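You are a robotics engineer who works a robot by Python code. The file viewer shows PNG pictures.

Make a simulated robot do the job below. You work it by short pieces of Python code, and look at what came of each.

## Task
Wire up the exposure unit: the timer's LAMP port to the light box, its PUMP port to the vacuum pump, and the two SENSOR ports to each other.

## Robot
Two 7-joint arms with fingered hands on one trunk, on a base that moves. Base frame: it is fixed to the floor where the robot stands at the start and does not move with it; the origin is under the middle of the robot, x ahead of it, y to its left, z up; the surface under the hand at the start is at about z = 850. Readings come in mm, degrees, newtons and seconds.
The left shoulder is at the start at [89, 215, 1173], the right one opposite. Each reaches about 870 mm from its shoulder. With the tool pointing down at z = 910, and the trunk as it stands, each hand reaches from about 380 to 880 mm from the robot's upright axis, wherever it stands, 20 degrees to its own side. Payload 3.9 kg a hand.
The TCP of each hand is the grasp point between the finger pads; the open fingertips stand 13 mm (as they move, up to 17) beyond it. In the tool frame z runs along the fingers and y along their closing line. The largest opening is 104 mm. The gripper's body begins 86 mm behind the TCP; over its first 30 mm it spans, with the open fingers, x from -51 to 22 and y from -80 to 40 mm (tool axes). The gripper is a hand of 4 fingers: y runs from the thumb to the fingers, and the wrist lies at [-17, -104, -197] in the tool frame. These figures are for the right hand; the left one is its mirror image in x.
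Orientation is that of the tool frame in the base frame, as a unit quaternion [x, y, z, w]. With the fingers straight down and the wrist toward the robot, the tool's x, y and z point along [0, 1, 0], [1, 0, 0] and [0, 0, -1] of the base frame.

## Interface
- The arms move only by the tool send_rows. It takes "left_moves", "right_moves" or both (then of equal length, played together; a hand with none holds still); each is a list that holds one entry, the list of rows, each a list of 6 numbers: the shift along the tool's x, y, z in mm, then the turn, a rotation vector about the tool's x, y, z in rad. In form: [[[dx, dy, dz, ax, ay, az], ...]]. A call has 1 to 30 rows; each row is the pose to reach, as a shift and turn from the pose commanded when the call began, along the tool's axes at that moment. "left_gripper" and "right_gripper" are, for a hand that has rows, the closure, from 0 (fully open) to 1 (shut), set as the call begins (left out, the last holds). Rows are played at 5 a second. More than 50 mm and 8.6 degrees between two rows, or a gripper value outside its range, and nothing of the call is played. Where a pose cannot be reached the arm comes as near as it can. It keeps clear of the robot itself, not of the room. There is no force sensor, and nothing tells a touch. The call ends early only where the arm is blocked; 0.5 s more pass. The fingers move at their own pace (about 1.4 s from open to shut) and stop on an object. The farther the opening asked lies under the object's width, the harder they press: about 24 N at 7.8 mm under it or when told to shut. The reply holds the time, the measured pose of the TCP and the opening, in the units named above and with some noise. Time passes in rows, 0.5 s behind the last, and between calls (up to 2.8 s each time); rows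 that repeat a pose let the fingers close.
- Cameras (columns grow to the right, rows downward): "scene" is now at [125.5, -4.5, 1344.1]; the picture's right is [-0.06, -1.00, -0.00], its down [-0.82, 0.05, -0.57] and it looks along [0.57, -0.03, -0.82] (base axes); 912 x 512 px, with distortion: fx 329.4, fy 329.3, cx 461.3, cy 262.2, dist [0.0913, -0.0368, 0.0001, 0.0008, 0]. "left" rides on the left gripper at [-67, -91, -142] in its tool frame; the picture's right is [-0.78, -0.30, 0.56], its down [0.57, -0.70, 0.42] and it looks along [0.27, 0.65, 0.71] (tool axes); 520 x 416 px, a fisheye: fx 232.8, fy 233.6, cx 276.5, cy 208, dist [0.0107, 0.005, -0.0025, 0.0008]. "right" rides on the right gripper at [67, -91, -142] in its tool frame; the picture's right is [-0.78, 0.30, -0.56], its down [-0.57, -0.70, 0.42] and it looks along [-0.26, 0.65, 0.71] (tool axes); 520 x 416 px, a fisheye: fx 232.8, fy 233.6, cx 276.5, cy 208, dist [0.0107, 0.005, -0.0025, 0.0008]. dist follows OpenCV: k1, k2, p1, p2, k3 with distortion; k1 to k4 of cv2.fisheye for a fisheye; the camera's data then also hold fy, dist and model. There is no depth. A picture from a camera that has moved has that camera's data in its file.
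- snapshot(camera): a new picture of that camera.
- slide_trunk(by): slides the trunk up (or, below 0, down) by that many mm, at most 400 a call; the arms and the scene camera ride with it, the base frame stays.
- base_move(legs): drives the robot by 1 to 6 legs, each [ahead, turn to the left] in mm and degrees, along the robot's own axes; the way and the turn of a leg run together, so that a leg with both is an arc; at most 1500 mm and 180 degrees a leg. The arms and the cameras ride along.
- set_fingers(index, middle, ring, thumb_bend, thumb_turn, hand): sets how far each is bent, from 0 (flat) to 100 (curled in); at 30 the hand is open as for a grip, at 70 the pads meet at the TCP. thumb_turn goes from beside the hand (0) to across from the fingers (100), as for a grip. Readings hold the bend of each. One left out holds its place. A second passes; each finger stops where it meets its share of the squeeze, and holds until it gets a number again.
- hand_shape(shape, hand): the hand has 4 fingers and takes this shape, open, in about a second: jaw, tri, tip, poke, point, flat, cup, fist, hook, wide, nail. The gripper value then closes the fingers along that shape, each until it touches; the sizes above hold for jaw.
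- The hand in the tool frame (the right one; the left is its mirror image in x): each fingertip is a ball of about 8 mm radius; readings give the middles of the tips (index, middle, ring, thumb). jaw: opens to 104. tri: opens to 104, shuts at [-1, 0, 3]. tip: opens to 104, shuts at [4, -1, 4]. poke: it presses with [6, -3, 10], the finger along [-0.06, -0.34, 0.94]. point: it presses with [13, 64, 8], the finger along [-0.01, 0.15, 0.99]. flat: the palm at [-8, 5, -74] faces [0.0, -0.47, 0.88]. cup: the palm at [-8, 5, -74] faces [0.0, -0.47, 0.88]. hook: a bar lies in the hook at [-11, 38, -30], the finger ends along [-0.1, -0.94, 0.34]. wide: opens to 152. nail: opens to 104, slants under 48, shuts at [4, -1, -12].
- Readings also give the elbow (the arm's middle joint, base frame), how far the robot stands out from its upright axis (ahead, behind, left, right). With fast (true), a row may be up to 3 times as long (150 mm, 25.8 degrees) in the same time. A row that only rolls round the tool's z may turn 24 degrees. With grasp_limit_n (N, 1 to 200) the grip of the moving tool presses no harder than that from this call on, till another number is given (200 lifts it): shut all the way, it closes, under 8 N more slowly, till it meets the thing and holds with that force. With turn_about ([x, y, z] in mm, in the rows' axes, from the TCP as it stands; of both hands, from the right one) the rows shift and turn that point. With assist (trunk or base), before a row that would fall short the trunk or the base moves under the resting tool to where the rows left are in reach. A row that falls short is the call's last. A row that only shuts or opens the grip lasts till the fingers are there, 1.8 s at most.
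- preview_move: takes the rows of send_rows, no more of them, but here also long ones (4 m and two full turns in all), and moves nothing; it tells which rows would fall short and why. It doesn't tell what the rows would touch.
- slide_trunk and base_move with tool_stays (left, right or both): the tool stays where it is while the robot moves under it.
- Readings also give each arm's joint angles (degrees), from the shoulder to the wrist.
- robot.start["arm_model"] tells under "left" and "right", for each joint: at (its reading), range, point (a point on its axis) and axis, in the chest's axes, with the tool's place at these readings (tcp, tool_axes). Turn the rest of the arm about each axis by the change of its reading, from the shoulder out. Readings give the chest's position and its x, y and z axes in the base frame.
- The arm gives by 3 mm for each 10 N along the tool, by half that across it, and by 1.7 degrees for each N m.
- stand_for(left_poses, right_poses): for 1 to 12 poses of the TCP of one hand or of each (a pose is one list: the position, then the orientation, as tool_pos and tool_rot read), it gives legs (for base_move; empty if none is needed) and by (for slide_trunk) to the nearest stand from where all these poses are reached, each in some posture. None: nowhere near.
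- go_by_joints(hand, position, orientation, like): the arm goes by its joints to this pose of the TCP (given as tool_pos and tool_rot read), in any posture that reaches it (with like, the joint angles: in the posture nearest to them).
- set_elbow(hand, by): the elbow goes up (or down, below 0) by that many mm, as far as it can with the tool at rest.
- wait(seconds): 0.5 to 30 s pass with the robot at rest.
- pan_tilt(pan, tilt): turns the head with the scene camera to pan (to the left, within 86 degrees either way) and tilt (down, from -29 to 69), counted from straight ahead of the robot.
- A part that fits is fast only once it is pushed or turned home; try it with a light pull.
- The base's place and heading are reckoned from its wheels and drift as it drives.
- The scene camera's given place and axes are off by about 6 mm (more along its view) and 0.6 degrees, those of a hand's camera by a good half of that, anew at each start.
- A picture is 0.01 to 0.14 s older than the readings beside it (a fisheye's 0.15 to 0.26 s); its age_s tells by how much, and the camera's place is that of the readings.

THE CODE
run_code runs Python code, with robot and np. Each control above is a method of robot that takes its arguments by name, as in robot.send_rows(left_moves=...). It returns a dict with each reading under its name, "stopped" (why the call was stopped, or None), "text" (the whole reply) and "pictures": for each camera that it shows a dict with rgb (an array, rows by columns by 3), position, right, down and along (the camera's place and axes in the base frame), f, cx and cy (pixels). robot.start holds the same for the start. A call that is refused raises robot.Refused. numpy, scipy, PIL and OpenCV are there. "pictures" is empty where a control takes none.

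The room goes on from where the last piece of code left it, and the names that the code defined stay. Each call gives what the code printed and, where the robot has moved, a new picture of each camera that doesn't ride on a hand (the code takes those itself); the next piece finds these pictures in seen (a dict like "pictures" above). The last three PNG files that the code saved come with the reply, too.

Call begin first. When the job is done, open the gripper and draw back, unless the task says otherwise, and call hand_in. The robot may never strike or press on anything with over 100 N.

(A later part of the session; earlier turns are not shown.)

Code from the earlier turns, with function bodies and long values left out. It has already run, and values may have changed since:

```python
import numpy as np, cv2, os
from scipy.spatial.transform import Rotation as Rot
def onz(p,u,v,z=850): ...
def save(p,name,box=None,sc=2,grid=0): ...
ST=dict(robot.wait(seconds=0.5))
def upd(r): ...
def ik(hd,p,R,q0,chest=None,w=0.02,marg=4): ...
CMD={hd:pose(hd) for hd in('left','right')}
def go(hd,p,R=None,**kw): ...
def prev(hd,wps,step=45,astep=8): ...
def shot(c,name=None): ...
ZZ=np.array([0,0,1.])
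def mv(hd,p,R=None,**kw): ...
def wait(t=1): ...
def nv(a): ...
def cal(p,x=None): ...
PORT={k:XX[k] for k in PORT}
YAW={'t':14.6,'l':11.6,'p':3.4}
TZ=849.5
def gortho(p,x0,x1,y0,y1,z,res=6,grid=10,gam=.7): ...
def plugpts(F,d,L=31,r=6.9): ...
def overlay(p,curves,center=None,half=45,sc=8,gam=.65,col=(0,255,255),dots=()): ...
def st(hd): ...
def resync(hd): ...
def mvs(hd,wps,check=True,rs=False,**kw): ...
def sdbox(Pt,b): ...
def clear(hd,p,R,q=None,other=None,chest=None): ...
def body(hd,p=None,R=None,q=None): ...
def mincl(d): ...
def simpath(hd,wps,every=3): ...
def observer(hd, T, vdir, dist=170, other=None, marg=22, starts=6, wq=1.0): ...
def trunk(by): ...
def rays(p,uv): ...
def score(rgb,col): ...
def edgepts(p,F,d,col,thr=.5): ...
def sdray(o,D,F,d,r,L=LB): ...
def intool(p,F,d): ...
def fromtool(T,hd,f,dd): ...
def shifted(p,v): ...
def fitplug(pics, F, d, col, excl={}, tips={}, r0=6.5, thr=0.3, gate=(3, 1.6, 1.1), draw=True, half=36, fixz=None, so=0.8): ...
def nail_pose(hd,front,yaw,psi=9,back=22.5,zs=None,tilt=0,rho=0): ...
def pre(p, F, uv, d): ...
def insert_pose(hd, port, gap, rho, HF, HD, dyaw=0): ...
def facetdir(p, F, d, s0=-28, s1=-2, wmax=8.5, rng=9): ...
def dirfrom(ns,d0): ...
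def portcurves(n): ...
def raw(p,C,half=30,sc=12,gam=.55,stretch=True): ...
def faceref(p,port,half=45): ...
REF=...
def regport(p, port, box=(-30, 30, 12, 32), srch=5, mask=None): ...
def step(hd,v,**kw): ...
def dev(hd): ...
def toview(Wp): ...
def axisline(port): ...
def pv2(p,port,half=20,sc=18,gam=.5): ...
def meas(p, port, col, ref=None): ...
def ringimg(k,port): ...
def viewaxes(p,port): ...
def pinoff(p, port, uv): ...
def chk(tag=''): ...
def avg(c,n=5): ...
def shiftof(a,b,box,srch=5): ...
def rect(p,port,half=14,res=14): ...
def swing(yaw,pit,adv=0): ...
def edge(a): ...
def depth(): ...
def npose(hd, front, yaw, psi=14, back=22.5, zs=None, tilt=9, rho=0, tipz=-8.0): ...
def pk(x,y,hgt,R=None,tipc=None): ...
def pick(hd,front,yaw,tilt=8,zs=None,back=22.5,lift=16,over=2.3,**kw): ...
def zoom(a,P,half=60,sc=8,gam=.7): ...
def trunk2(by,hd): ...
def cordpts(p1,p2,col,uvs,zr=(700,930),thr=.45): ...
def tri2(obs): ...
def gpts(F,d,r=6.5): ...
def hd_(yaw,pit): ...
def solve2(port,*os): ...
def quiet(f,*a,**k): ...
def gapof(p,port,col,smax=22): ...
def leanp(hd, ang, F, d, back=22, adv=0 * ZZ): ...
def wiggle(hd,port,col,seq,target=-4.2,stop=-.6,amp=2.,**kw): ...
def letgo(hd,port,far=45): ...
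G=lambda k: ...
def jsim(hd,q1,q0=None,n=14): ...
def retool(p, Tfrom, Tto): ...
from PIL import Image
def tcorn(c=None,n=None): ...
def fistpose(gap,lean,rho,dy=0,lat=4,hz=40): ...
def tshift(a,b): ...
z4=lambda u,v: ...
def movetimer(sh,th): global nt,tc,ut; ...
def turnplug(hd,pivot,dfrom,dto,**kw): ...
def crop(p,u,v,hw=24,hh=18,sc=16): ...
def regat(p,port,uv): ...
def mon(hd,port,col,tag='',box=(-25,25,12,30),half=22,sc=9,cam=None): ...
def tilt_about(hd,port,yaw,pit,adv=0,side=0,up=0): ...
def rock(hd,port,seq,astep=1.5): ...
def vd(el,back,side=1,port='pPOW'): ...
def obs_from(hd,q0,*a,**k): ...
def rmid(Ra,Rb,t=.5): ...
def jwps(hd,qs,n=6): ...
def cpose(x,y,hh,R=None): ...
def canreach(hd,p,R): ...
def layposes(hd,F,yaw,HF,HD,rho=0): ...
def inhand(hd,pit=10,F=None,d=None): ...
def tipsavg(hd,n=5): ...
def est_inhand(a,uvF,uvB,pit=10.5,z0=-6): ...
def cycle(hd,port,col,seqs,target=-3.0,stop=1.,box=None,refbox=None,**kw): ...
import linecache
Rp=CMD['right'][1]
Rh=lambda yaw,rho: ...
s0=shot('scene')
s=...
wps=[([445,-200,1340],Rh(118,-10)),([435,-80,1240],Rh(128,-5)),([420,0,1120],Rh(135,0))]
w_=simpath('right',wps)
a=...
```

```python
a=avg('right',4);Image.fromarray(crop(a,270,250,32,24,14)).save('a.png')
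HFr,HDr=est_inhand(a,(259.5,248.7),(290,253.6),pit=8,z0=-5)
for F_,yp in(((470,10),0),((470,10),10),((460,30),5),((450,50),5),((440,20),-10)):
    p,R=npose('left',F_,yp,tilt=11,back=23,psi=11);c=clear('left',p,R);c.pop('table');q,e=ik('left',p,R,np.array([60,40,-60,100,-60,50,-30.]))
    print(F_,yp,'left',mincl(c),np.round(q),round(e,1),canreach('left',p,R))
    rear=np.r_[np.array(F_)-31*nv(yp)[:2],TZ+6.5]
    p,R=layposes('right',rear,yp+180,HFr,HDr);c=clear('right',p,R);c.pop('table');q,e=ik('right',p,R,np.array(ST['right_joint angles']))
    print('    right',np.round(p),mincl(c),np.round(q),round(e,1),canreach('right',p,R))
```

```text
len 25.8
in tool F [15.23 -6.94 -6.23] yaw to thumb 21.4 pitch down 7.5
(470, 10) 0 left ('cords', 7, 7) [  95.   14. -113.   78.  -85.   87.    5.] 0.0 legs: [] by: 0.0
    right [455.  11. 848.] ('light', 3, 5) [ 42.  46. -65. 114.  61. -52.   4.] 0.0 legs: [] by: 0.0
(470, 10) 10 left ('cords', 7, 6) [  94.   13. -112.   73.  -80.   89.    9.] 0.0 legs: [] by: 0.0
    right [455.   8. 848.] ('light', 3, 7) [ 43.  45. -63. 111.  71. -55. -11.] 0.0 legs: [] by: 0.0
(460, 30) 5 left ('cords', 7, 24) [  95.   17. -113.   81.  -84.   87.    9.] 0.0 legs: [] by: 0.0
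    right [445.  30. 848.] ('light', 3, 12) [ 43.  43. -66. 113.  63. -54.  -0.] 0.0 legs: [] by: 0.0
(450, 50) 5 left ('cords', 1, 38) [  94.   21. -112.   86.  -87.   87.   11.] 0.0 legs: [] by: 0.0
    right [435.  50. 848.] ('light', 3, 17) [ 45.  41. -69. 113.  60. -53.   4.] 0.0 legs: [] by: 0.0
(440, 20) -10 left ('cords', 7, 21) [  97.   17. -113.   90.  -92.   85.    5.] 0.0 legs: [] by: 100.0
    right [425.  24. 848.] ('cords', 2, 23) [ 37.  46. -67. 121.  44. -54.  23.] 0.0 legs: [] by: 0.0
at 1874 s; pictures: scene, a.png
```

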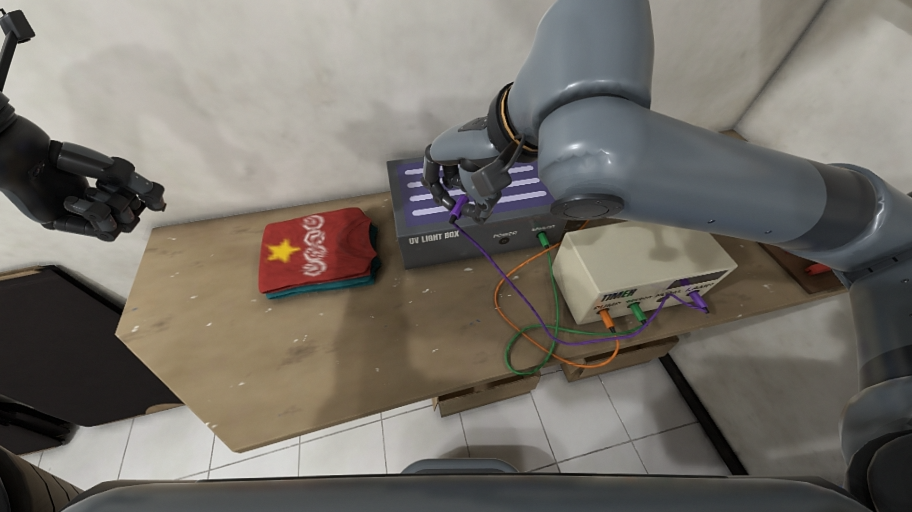

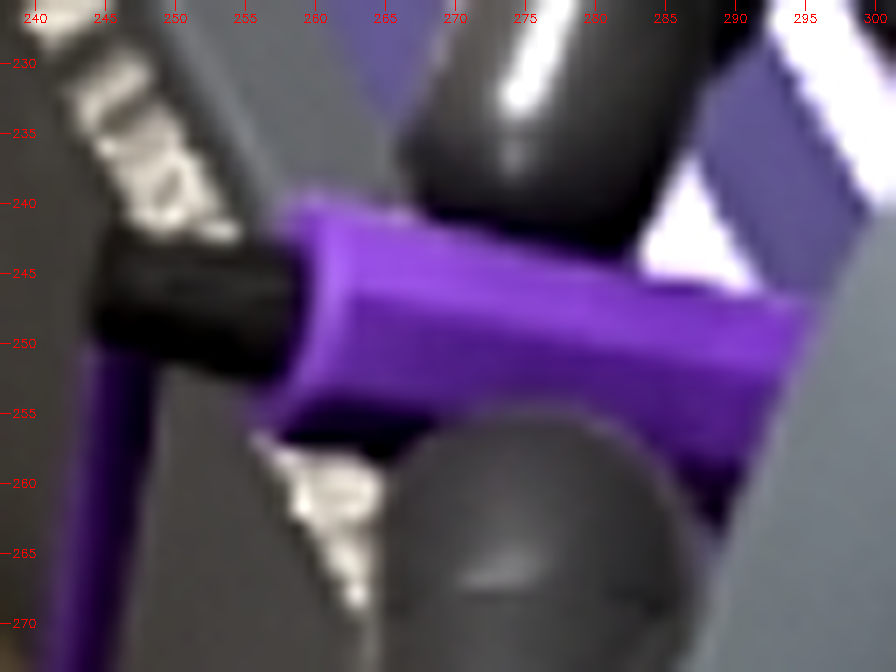

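```python
Fl=np.array([448,45.]);yp=5
rear=np.r_[Fl-31*nv(yp)[:2],TZ+6.5];pL,RL=layposes('right',rear,yp+180,HFr,HDr)
wps=[([415,35,1000],rmid(CMD['right'][1],RL,.6)),(pL+[-15,0,60],RL),(pL+[0,0,14],RL)]
w_=simpath('right',wps)
mvs('right',wps,step=12,astep=4);wait(.6);st('right');D0=dev('right')[0];print(D0)
a=shot('right');save(a,'b.png')
```

```text
[ 419.    7. 1096.] 0.0 [  40.   30.  -33.  140.   49. -102.   32.] el [ 286. -327. 1053.] ('cords', 15, 77)
[ 416.   28. 1024.] 0.0 [ 51.  51. -54. 137.  60. -71.  32.] el [ 294. -399. 1137.] ('light', 5, 89)
[416.  40. 954.] 0.0 [ 47.  48. -60. 129.  60. -64.  18.] el [ 288. -389. 1111.] ('light', 5, 45)
[425.  45. 885.] 0.0 [ 45.  44. -65. 120.  62. -57.   6.] el [ 284. -375. 1089.] ('table', 10, 20)
[433.  45. 862.] 0.0 [ 43.  42. -65. 116.  61. -56.   3.] el [ 281. -369. 1079.] ('table', 10, -3)
worst ('table', 10, -3)
right at [436.3  43.3 861.9] err [ 3.6 -1.3  0.2] 0.3 w 5.1 q [ 43.5  42.  -65.5 115.4  61.  -55.5   3.5] el [280.7, -372.4, 1081.7]
right [435.7  43.3 862.3] w 5.1 [[8.6, 8.7, -10.6], [-10.9, -1.6, -57.4], [-29.7, -3.9, -63.9], [0.1, -15.0, -12.4]] [75.0, 100.0, 100.0, 50.0, 100.0]
[ 3.4 -1.1  0.9]
at 1880 s; pictures: scene, b.png
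```

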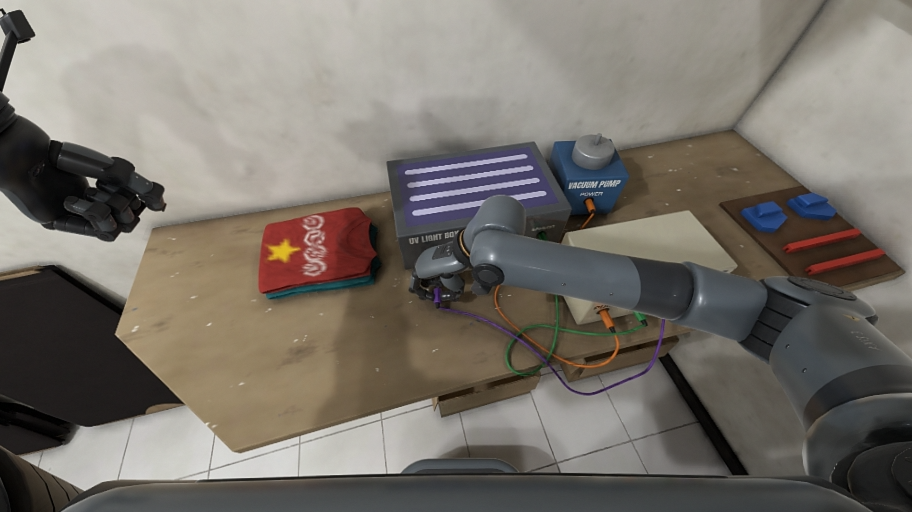

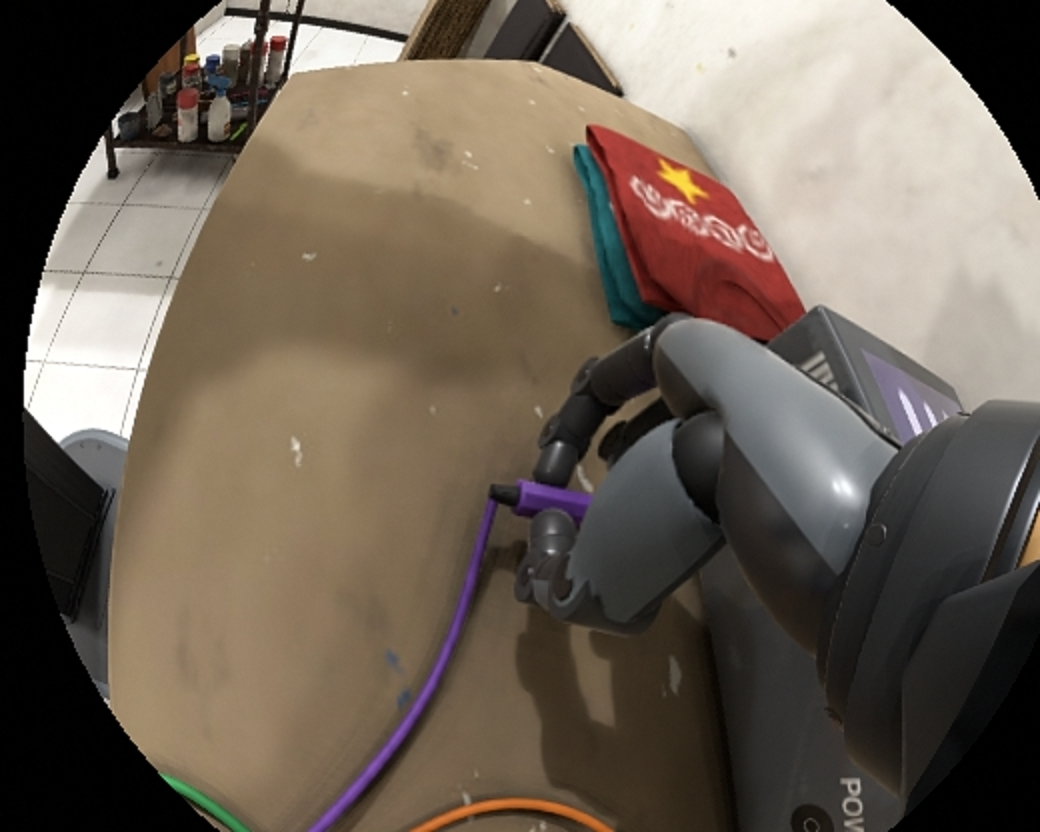

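```python
for dz in(6,2,0,-1.5,-3):
    go('right',pL+[0,0,dz],RL,step=3,verbose=False);wait(.5);d_=dev('right')[0]-D0;print(dz,d_)
    if d_[2]>0.9 and dz<1: break
go('right',CMD['right'][0],hold=6,grip=.8,verbose=False);wait(1.5);st('right');a0=shot('right')
go('right',CMD['right'][0]+[0,0,10],step=2.5,verbose=False);wait(1);a1=shot('right')
Image.fromarray(np.hstack([crop(x,265,262,50,50,6) for x in(a0,a1)])).save('a.png')
```

```text
6 [-1.2  1.  -1. ]
2 [-0.9  2.  -1.7]
0 [-1.6  1.1 -0.9]
-1.5 [-2.   2.3  0.2]
-3 [-1.4  1.4  0.6]
right [434.5  45.  846. ] w 22.0 [[9.2, 17.3, -12.1], [-10.3, -4.2, -46.1], [-30.6, -6.5, -54.6], [1.1, -19.4, -12.8]] [72.0, 93.0, 95.0, 50.0, 100.0]
at 1891 s; pictures: scene, a.png
```

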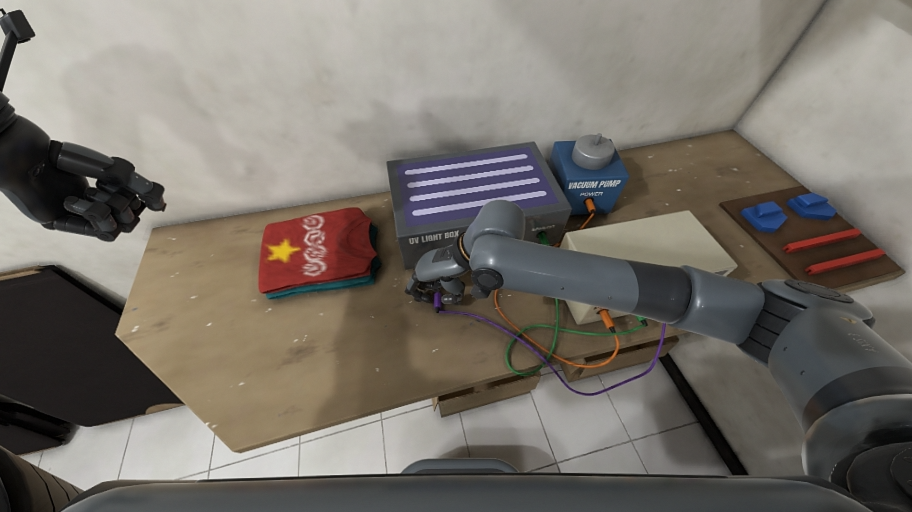

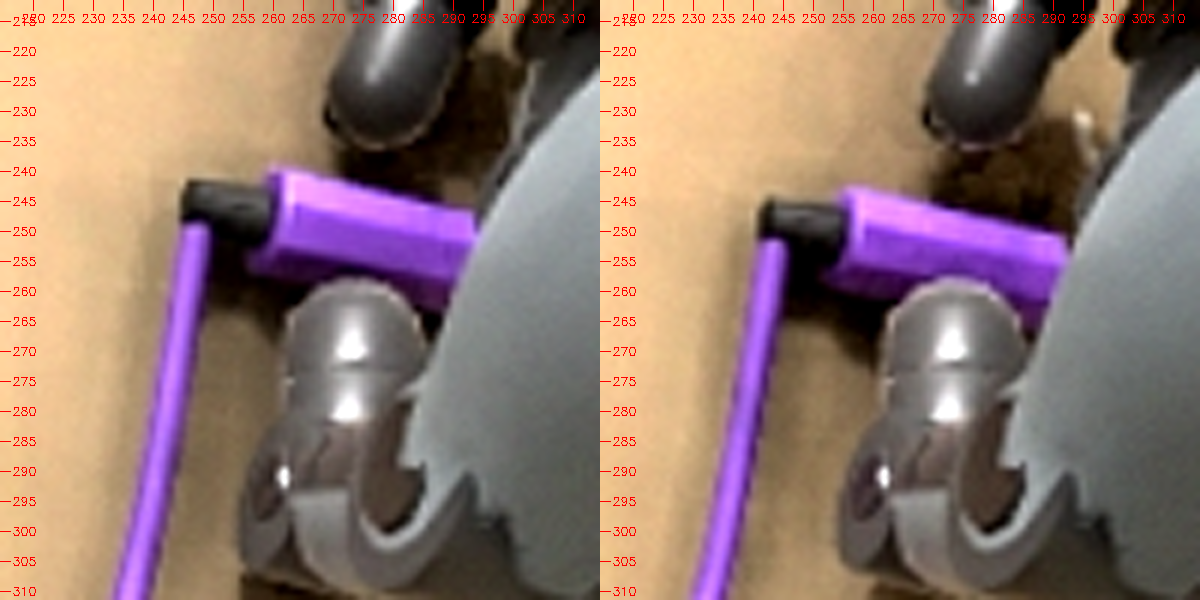

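```python
go('right',CMD['right'][0]+[0,0,40],step=8,verbose=False);wait(.5);aG=avg('right',3)
mv('right',[430,-20,1020],step=20);mv('right',[440,-220,1090],step=25)
Image.fromarray(gortho(aG,380,480,-10,100,TZ+6,res=8,grid=10)).save('a.png')
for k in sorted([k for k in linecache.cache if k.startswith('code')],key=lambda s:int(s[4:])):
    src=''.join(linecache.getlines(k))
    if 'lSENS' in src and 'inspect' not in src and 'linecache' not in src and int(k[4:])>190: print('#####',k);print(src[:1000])
```

```text
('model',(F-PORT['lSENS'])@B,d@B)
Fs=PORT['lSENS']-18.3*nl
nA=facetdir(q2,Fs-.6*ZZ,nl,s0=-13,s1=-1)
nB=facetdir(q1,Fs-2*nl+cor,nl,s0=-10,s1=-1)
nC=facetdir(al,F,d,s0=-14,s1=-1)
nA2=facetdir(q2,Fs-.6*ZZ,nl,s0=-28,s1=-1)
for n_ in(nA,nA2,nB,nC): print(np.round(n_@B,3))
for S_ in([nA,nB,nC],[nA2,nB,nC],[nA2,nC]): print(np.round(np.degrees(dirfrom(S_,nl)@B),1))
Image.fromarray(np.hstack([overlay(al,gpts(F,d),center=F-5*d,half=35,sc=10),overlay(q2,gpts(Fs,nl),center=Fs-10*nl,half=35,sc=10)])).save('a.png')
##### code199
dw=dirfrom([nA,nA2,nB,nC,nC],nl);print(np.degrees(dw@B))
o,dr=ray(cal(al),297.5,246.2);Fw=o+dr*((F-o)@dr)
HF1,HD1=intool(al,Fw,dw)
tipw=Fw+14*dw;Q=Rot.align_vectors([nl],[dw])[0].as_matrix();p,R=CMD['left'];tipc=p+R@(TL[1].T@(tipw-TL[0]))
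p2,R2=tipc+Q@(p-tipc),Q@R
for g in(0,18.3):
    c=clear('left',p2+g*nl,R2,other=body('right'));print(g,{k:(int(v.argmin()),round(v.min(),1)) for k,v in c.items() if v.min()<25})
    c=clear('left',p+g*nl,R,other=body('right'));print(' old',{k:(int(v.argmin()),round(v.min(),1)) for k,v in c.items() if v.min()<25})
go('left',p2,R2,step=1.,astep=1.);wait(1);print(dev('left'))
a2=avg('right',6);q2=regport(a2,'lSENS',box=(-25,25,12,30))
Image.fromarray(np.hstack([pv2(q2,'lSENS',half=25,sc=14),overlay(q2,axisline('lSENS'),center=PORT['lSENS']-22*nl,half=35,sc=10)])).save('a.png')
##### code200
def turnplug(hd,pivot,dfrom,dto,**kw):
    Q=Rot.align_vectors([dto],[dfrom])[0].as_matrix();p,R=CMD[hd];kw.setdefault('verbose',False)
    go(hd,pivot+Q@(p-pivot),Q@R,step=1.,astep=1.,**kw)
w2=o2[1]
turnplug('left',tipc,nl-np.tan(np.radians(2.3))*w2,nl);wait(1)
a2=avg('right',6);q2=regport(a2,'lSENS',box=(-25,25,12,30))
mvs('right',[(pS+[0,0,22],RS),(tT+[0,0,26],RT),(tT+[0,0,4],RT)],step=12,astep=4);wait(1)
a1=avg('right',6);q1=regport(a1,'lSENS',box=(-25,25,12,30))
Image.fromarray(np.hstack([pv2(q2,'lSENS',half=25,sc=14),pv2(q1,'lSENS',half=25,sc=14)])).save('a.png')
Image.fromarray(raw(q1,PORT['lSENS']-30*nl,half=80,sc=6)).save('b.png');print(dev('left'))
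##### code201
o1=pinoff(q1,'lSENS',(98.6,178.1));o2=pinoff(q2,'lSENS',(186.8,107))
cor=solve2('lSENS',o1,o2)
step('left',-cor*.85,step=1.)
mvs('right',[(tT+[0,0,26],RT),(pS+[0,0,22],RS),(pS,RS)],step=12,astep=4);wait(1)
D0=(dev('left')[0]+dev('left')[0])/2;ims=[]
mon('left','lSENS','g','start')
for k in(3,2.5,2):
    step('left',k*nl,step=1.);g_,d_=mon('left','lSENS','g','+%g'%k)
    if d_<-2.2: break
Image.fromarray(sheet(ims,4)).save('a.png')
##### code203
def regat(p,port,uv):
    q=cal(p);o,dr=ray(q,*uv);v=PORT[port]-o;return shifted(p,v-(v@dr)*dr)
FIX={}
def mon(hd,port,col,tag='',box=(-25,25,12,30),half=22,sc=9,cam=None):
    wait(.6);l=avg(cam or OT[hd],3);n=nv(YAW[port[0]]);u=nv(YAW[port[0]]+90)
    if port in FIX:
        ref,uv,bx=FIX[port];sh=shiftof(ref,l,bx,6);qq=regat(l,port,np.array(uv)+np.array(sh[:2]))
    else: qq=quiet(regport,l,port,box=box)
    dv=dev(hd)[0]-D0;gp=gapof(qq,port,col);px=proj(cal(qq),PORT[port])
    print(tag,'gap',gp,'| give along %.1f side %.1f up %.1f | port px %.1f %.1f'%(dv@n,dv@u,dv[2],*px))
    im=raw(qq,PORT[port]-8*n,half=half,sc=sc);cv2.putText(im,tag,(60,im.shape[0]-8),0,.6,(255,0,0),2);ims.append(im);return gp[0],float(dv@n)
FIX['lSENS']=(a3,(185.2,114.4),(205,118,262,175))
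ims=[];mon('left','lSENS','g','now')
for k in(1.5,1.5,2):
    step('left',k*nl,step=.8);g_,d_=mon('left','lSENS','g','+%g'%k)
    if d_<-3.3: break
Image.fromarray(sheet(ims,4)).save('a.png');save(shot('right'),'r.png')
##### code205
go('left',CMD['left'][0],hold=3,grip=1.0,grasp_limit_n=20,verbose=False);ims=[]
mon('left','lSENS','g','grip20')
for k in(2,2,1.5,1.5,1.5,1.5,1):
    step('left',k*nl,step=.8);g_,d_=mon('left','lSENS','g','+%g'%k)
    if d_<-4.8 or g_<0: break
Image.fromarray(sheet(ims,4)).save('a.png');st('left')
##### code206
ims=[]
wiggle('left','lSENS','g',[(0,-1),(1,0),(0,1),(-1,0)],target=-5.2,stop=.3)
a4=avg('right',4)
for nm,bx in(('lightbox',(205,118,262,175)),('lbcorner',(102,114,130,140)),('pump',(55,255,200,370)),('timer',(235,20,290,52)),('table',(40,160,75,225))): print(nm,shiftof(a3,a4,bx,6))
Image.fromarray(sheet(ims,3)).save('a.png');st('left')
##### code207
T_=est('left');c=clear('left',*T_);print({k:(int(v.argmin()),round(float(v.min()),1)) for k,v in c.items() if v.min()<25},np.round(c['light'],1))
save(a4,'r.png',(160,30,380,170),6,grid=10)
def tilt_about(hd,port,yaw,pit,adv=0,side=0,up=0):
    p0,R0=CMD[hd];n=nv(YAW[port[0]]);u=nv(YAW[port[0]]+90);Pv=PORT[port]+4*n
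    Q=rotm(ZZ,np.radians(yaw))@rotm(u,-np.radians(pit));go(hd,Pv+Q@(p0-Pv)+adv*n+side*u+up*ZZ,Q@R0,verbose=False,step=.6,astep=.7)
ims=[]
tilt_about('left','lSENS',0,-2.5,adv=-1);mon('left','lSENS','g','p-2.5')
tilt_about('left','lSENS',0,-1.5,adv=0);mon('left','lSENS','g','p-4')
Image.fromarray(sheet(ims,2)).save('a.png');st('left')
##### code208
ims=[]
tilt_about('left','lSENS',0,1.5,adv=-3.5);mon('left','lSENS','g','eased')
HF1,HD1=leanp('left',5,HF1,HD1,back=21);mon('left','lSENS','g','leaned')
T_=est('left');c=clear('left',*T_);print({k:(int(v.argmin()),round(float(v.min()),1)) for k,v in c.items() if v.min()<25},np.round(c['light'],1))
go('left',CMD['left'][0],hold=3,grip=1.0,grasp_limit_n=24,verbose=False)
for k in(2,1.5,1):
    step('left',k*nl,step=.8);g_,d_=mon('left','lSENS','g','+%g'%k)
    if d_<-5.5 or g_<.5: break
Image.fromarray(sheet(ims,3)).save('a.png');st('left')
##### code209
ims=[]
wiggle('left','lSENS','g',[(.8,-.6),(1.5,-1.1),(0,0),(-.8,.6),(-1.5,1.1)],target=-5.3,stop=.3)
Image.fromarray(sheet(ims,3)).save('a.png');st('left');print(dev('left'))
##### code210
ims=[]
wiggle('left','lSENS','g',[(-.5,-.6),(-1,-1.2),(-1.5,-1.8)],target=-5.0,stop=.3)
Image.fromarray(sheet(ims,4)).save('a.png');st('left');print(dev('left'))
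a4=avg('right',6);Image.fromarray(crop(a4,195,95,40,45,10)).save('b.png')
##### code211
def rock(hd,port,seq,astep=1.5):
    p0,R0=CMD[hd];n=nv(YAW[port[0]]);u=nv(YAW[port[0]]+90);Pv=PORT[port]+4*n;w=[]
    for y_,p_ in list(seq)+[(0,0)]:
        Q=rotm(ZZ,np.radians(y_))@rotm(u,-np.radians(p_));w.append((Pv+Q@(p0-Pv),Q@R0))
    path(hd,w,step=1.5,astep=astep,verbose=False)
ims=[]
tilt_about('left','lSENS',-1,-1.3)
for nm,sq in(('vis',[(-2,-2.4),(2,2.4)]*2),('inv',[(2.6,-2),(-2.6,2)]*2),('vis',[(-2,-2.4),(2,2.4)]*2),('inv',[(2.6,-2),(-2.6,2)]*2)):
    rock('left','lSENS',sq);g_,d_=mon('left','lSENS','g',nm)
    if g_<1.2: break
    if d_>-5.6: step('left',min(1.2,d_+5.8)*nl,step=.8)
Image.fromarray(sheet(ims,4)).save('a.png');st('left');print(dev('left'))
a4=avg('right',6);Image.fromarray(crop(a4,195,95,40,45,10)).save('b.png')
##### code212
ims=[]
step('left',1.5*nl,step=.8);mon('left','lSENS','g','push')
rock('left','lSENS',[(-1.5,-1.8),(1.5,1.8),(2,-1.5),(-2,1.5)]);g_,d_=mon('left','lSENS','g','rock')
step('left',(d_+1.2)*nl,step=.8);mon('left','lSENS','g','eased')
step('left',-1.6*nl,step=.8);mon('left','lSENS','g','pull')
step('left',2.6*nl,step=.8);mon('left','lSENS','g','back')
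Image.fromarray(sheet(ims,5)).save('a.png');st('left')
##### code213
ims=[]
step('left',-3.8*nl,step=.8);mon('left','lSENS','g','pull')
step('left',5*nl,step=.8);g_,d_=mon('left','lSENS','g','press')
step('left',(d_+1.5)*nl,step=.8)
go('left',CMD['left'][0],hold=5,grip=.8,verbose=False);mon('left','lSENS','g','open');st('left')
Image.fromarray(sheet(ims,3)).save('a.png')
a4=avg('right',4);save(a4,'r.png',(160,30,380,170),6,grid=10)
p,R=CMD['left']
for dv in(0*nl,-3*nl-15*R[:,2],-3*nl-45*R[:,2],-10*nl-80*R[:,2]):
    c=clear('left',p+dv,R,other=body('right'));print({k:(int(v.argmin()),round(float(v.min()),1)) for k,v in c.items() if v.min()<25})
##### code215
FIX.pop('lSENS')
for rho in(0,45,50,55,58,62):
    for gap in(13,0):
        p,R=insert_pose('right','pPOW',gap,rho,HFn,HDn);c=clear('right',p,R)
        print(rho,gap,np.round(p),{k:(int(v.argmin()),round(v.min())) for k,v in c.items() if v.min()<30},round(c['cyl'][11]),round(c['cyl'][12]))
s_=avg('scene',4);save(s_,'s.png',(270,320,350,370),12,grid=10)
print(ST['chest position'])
at 1898 s; pictures: scene, a.png
```

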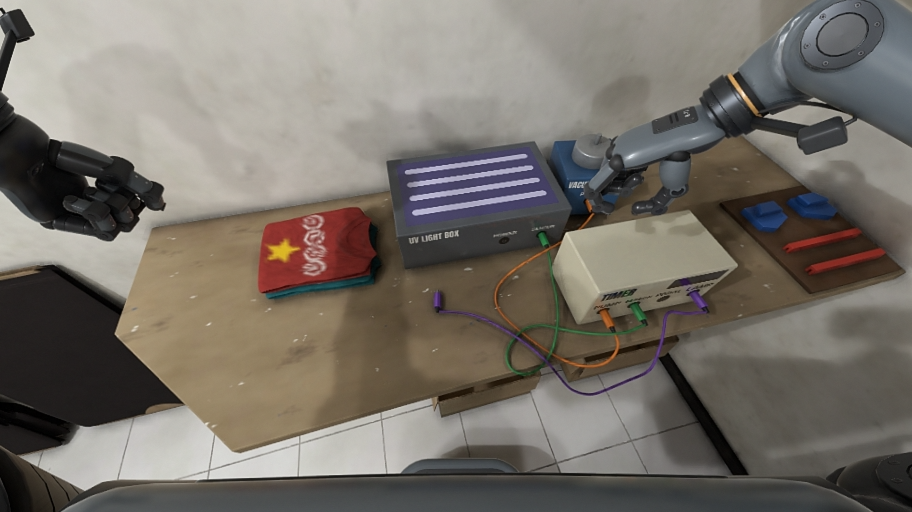

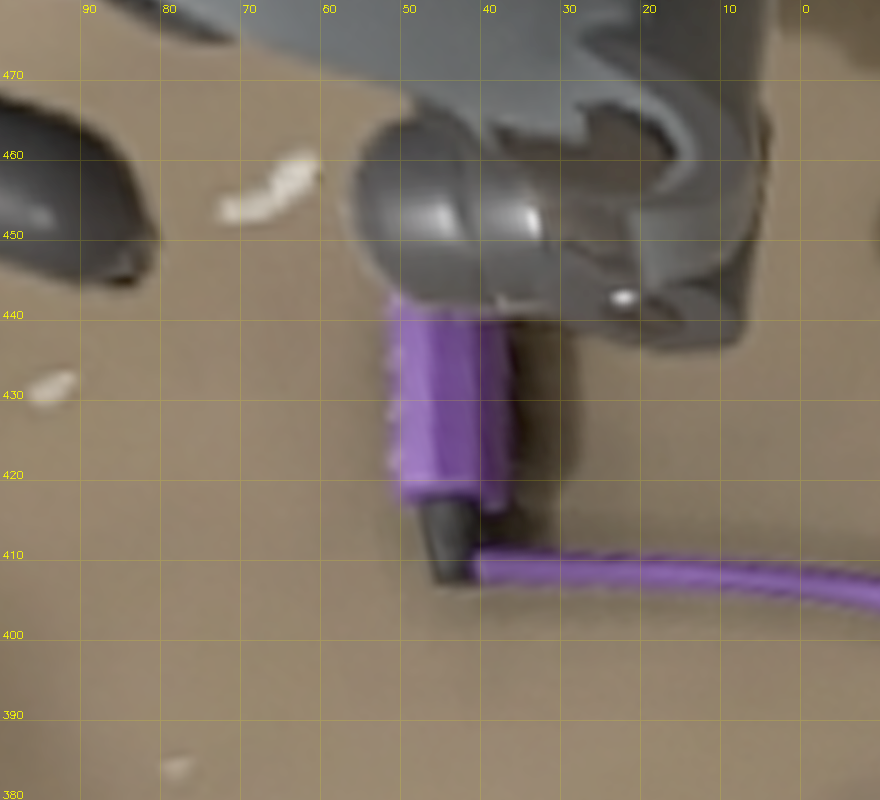

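```python
upd(robot.hand_shape(shape='nail',hand='left'));resync('left');go('left',CMD['left'][0],hold=7,grip=.77,verbose=False);wait(1);st('left')
Fl=np.array([448.5,44.5]);yp=2
pP,RP=npose('left',Fl,yp,tilt=11,back=22.5,psi=11)
R0_=CMD['left'][1];print(np.round(R0_,2),np.round(RP,2),np.degrees(Rot.from_matrix(R0_.T@RP).magnitude()))
print(canreach('left',pP,RP))
wps=[([420,200,1080],rmid(R0_,RP,.45)),(pP+[0,20,120],rmid(R0_,RP,.9)),(pP+[0,0,60],RP),(pP+[0,0,25],RP)]
w_=simpath('left',wps);prev('left',wps+[(pP-[0,0,3],RP)])
```

```text
left [ 400.1  341.2 1130.6] w 24.8 [[-8.4, 19.4, -13.4], [11.3, -2.9, -44.6], [29.6, -6.9, -53.6], [-1.8, -21.7, -14.0]] [72.0, 93.0, 95.0, 50.0, 100.0]
[[-1.  -0.  -0. ]
 [-0.   0.6 -0.8]
 [ 0.  -0.8 -0.6]] [[-1.  -0.2  0.2]
 [-0.2  1.   0. ]
 [-0.2 -0.  -1. ]] 54.49818118545384
legs: [] by: 0.0
[ 403.  317. 1122.] 0.0 [ 54. 122. -58. 113. -54.  80. -81.] el [  57.  482. 1359.] ('wallB', 11, 193)
[ 413.  247. 1097.] 0.0 [ 63. 106. -56. 121. -72.  86. -52.] el [ 122.  495. 1324.] ('shirt', 10, 194)
[ 421.  177. 1061.] 0.0 [ 99.  85. -93. 123. -82.  88. -26.] el [ 223.  456. 1346.] ('light', 10, 138)
[ 422.  109. 1005.] 0.0 [ 108.   57. -106.  115.  -83.   86.   -4.] el [ 320.  351. 1365.] ('light', 10, 84)
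[423.  57. 947.] 0.0 [ 109.   33. -112.  101.  -79.   86.    6.] el [ 363.  240. 1345.] ('light', 6, 76)
[423.  43. 889.] 0.0 [ 102.   23. -114.   92.  -81.   86.    9.] el [ 376.  202. 1299.] ('table', 10, 25)
[423.  43. 872.] 0.0 [ 100.   22. -114.   90.  -83.   86.    9.] el [ 378.  200. 1283.] ('table', 10, 8)
worst ('table', 10, 8)
every row is in reach
left fingertips at the last pose, as now bent (base frame): [[427.0, 66.0, 855.0], [406.0, 40.0, 885.0], [387.0, 32.0, 890.0], [428.0, 25.0, 856.0]]
at 1904 s; pictures: scene
```

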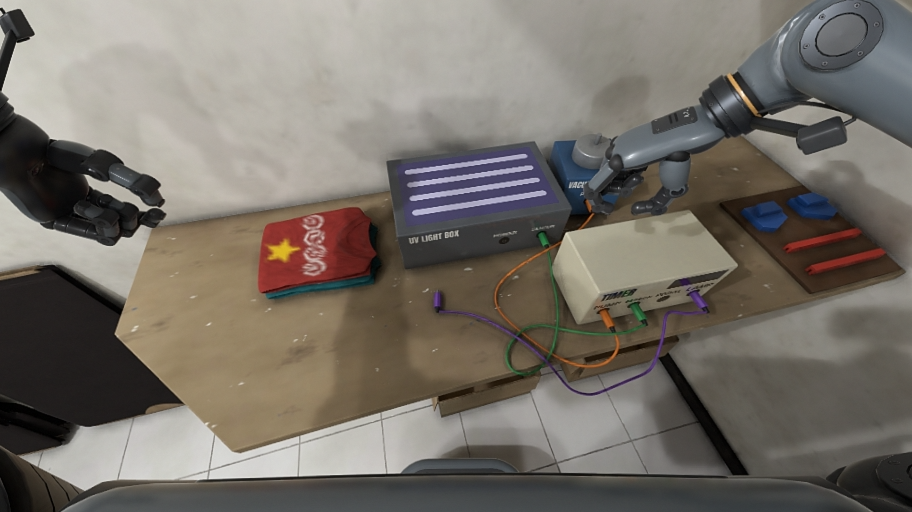

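```python
mv('right',[450,-290,1090],step=25)
mvs('left',wps,step=20,astep=5);wait(.7);a=avg('left',4);print(dev('left'))
F2=np.r_[Fl,TZ+6];d_=nv(yp)
Image.fromarray(overlay(a,plugpts(F2,d_),center=F2-15*d_,half=45,sc=10)).save('a.png')
```

```text
right at [ 452.1 -289.8 1089.7] err [ 2.1  0.2 -0.3] 0.44 w 21.3 q [ 25.2  97.6 -13.8 116.8 130.  -73.4 -41.5] el [127.9, -506.2, 1275.6]
left at [424.6  44.5 870.5] err [ 1.3  1.  -1.3] 0.35 w 24.8 q [  87.1   25.5 -100.7   90.   -96.5   98.1    9.1] el [382.7, 238.2, 1224.5]
(array([ 0.6,  0.6, -1.3]), array([ 0.3,  0.2, -0.1]))
at 1910 s; pictures: scene, a.png
```

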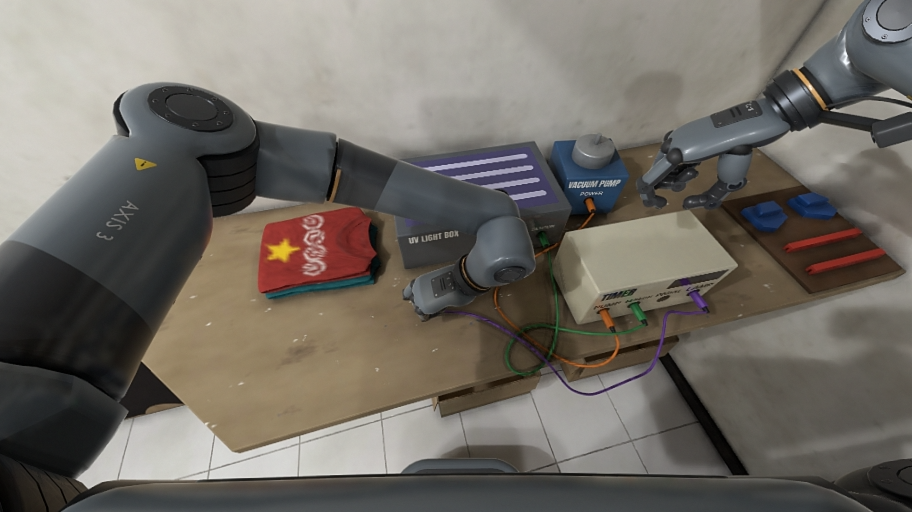

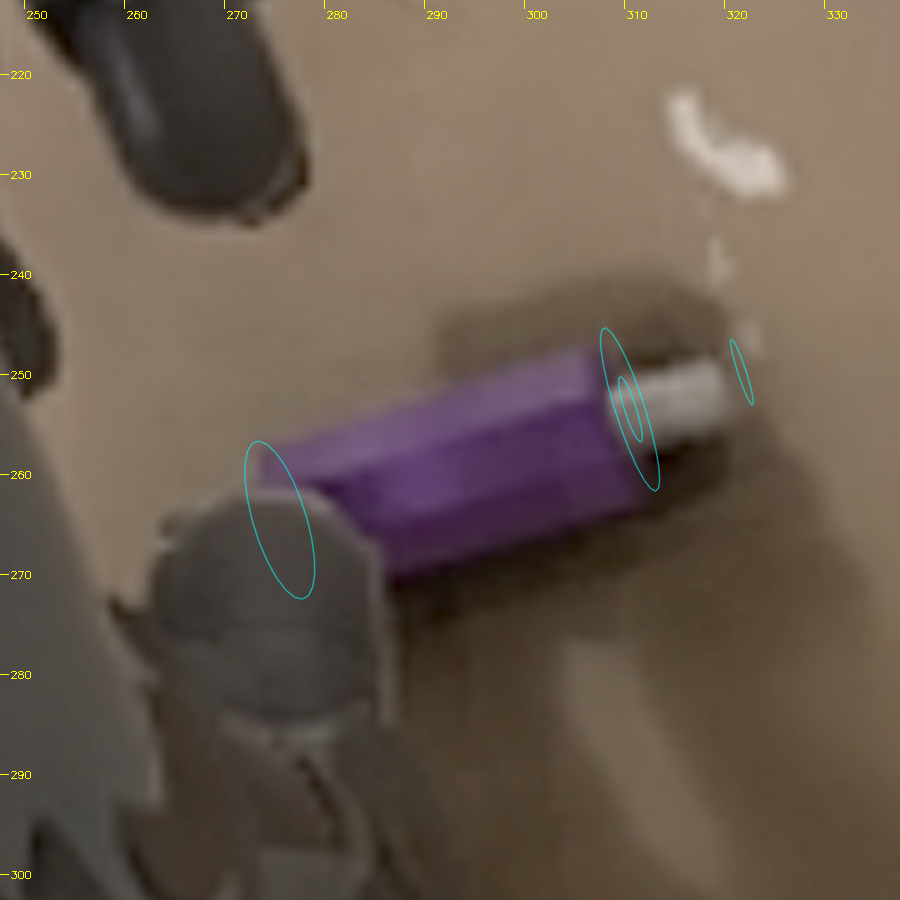

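```python
Fm=onz(cal(a),309.3,255,TZ+6);Bm=onz(cal(a),276,265,TZ+6);yp=np.degrees(np.arctan2(*(Fm-Bm)[1::-1]));print(Fm,Bm,yp)
pick('left',Fm,yp,tilt=11,back=22.5,psi=12,lift=24)
go('left',CMD['left'][0],hold=3,grip=1.0,grasp_limit_n=14,verbose=False);wait(1);st('left')
a=avg('left',5);Image.fromarray(crop(a,288,248,36,27,14)).save('a.png');save(a,'b.png')
```

```text
[447.2  43.5 855.5] [417.9  42.9 855.5] 1.2058014533861996
hover err [-0.7  0.2  0.8]
down [423.7  43.9 845.4] [0.1 0.9 1.7]
left [423.7  43.8 845.3] w 10.5 [[-8.4, 9.8, -13.2], [10.8, -2.9, -54.5], [29.9, -5.5, -62.3], [-1.1, -14.8, -13.6]] [74.0, 100.0, 100.0, 50.0, 100.0]
left [422.8  43.9 868.6] w 9.3 [[-8.6, 10.6, -12.0], [10.9, -3.1, -52.5], [29.1, -6.6, -60.9], [-0.1, -15.3, -13.8]] [74.0, 97.0, 99.0, 50.0, 100.0]
left [422.8  44.  868.5] w 7.8 [[-7.9, 9.7, -12.4], [10.9, -1.6, -56.6], [29.5, -4.0, -63.6], [-0.1, -16.1, -13.4]] [74.0, 100.0, 100.0, 50.0, 100.0]
at 1921 s; pictures: scene, a.png, b.png
```

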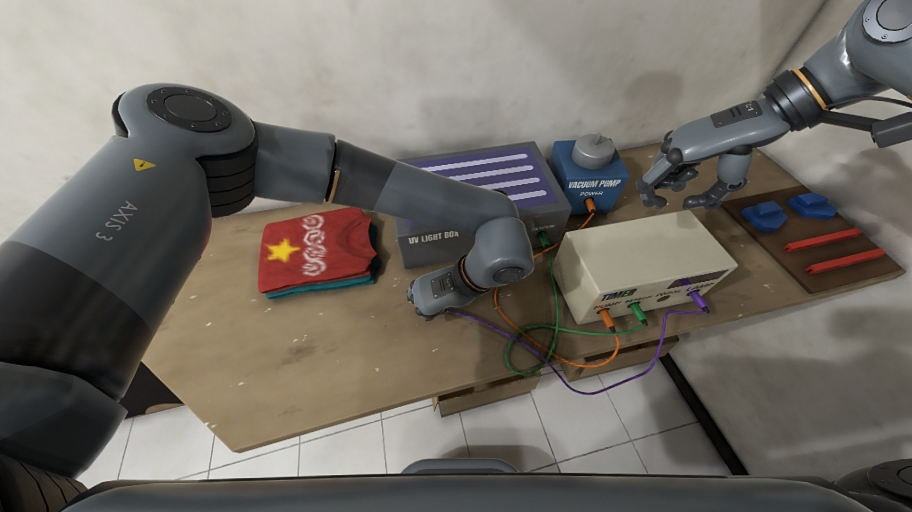

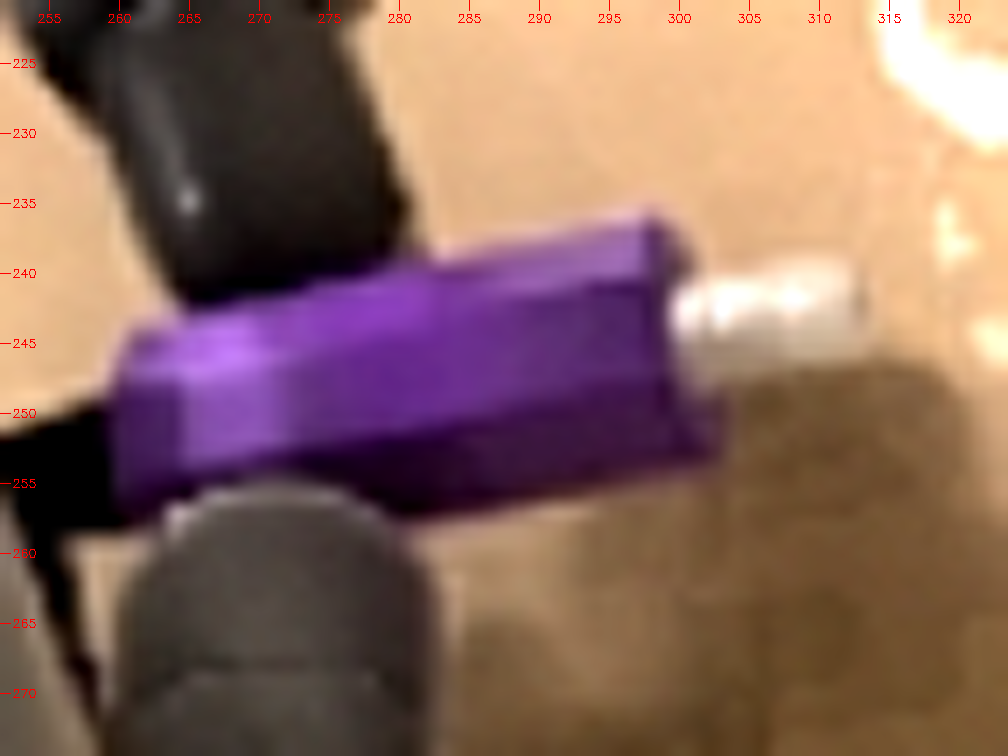

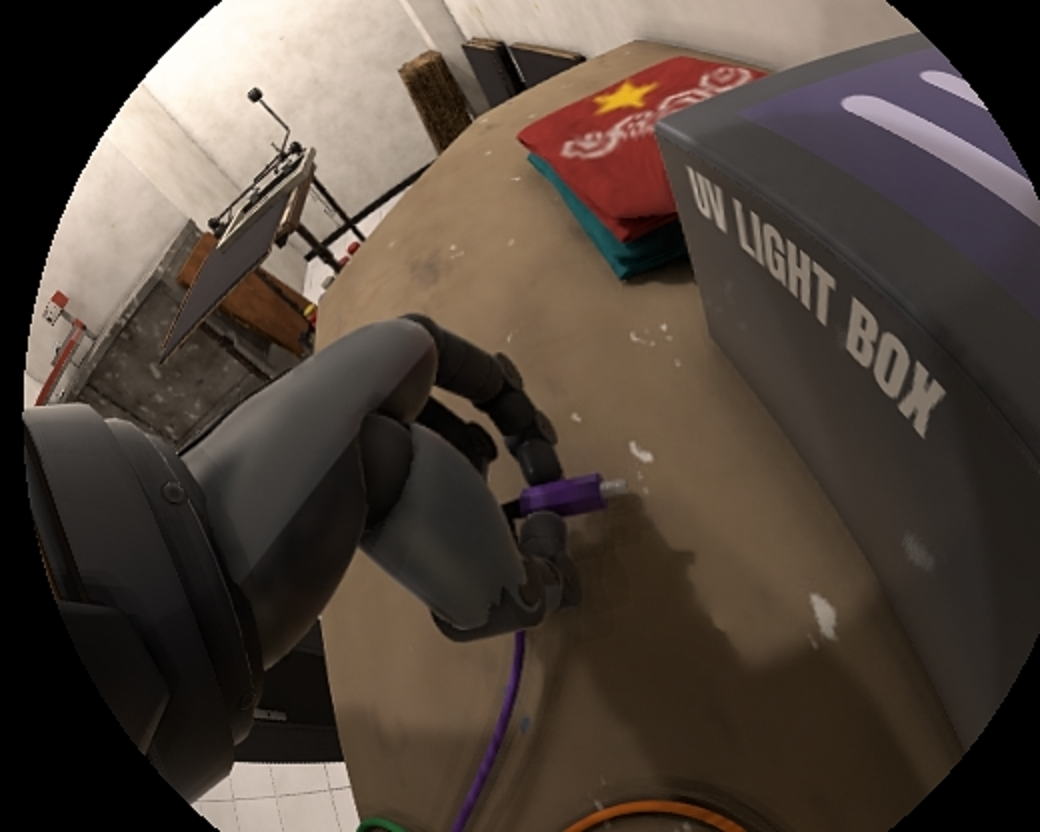

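```python
HF4,HD4=est_inhand(a,(300.2,244.6),(262.5,251.6))
nl=nv(YAW['l']);ul=nv(YAW['l']+90);B=np.c_[nl,ul,ZZ];print(PORT['lPOW'],YAW,'lPOW' in REF)
for rho in(45,50,55,58,62):
    for gap in(20,0):
        p,R=insert_pose('left','lPOW',gap,rho,HF4,HD4);c=clear('left',p,R)
        print(rho,gap,np.round(p),{k:(int(v.argmin()),round(v.min())) for k,v in c.items() if v.min()<30},round(c['light'][11]),round(c['light'][12]))
pI,RI=insert_pose('left','lPOW',20,57,HF4,HD4);qI,e=ik('left',pI,RI,np.array(ST['left_joint angles']));print(np.round(qI),e,canreach('left',pI,RI))
ob=body('left',pI,RI,qI);T=PORT['lPOW']-8*nl
print('side');oS=observer('right',T,vd(32,10,-1,'lPOW'),dist=175,other=ob)
print('top');oT=observer('right',T,vd(72,6,-1,'lPOW'),dist=175,other=ob)
```

```text
len 29.9
in tool F [24.75 -6.98 -5.86] yaw to thumb 19.6 pitch down 9.9
[549.3 -91.9 898.2] {'t': np.float64(12.854100549893243), 'l': 11.6, 'p': 3.4} True
45 20 [ 508. -109.  892.] {'light': (7, 18), 'table': (6, 17), 'cords': (3, -3)} 59 67
45 0 [ 527. -105.  892.] {'light': (7, -2), 'table': (6, 17), 'cords': (3, 13)} 59 65
50 20 [ 508. -110.  893.] {'light': (7, 18), 'table': (6, 15), 'cords': (3, -7)} 53 62
50 0 [ 527. -106.  893.] {'light': (7, -2), 'table': (6, 15), 'cords': (3, 10)} 53 60
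55 20 [ 508. -110.  894.] {'light': (7, 18), 'table': (4, 12), 'cords': (3, -10)} 47 56
55 0 [ 527. -106.  894.] {'light': (7, -2), 'table': (4, 12), 'cords': (3, 8)} 47 54
58 20 [ 508. -110.  894.] {'light': (7, 18), 'table': (4, 10), 'cords': (3, -12)} 42 51
58 0 [ 527. -106.  894.] {'light': (7, -2), 'table': (4, 10), 'cords': (3, 7)} 42 49
62 20 [ 508. -110.  895.] {'light': (7, 18), 'table': (4, 8), 'cords': (3, -14)} 36 45
62 0 [ 527. -106.  895.] {'light': (7, -2), 'table': (4, 8), 'cords': (3, 6)} 36 43
[ 71.  36. -83.  85. -90.  54.   2.] 0.00044516406412627965 legs: [] by: 0.0
side
12.1 [  33.   41.  -18.   87.  116.  -62. -101.] tcp [ 643. -105. 1004.] uv [110. 170.] dist 199 [ 0.03 -0.83  0.56] ('timer', 11, 18)
12.2 [  34.   52.  -28.   97.  110.  -44. -104.] tcp [ 662. -119.  999.] uv [145.  99.] dist 199 [ 0.03 -0.83  0.56] ('timer', 11, 18)
12.2 [  37.   50.  -28.   89.  124.  -53. -106.] tcp [ 649. -108. 1003.] uv [116. 150.] dist 199 [ 0.03 -0.83  0.56] ('timer', 11, 18)
top
7.9 [ 41.  70. -47. 117. 126. -75. 108.] tcp [400. -72. 992.] uv [244.  33.] dist 194 [-0.04 -0.32  0.95] ('cords', 4, 21)
8.3 [ 53.  48. -49. 101.  72. -55. -53.] tcp [657. -64. 998.] uv [106. 156.] dist 201 [-0.05 -0.33  0.94] ('light', 10, 21)
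8.3 [ 53.  48. -49. 101.  72. -55. -53.] tcp [657. -64. 998.] uv [106. 157.] dist 201 [-0.05 -0.33  0.94] ('light', 10, 21)
at 1921 s; pictures: scene
```

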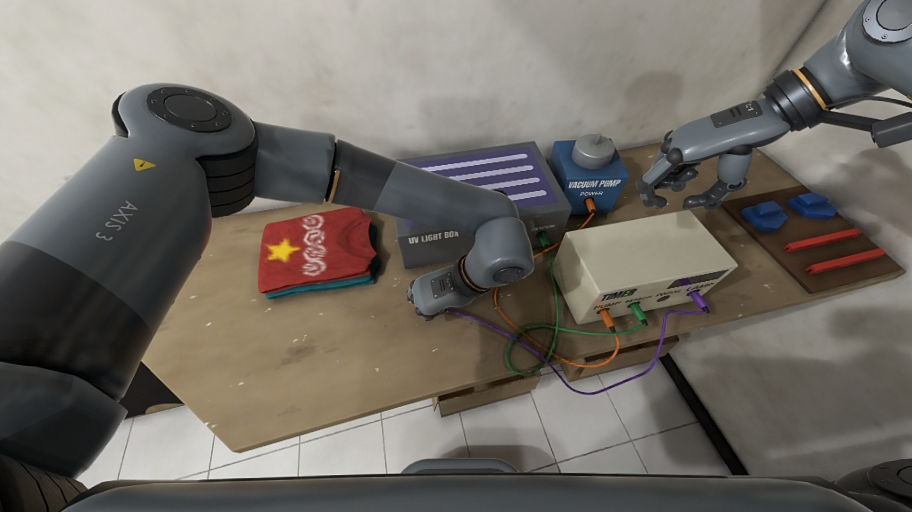

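```python
pI,RI=insert_pose('left','lPOW',30,55,HF4,HD4);R0_=CMD['left'][1]
wps=[([435,35,935],rmid(R0_,RI,.25)),([470,-40,945],rmid(R0_,RI,.8)),(pI+[-3,10,25],RI),(pI,RI)]
w_=simpath('left',wps)
mvs('left',wps,step=12,astep=4);wait(.8);st('left');print(dev('left'))
a=avg('left',5);save(a,'b.png');Image.fromarray(crop(a,288,248,36,27,14)).save('a.png')
```

```text
[427.  40. 890.] 0.0 [ 100.   27. -111.   94.  -83.   84.    9.] el [ 377.  224. 1296.] ('table', 10, 25)
[442.  20. 937.] 0.0 [  98.   40. -102.  100.  -83.   79.    8.] el [ 365.  288. 1307.] ('cords', 9, 54)
[463. -25. 943.] 0.0 [ 87.  46. -91. 100. -85.  69.   8.] el [ 358.  327. 1265.] ('cords', 10, 32)
[487. -81. 928.] 0.0 [ 78.  41. -84.  94. -88.  60.   7.] el [ 360.  321. 1214.] ('cords', 4, -7)
[ 498. -112.  894.] 0.0 [ 73.  35. -84.  86. -90.  55.   5.] el [ 362.  299. 1181.] ('cords', 3, -18)
worst ('cords', 3, -18)
left at [ 497.9 -110.   893.9] err [-0.1  2.   0.1] 0.32 w 7.7 q [ 71.2  35.  -81.7  86.4 -91.7  56.3   5. ] el [358.0, 301.8, 1174.5]
left [ 497.8 -109.8  894.4] w 9.0 [[-8.0, 9.2, -13.1], [10.9, -1.6, -56.6], [29.5, -4.0, -63.6], [-0.1, -16.1, -13.4]] [75.0, 100.0, 100.0, 50.0, 100.0]
(array([-0.1,  1.6,  1.2]), array([-0.1,  0.2,  0. ]))
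at 1927 s; pictures: scene, b.png, a.png
```

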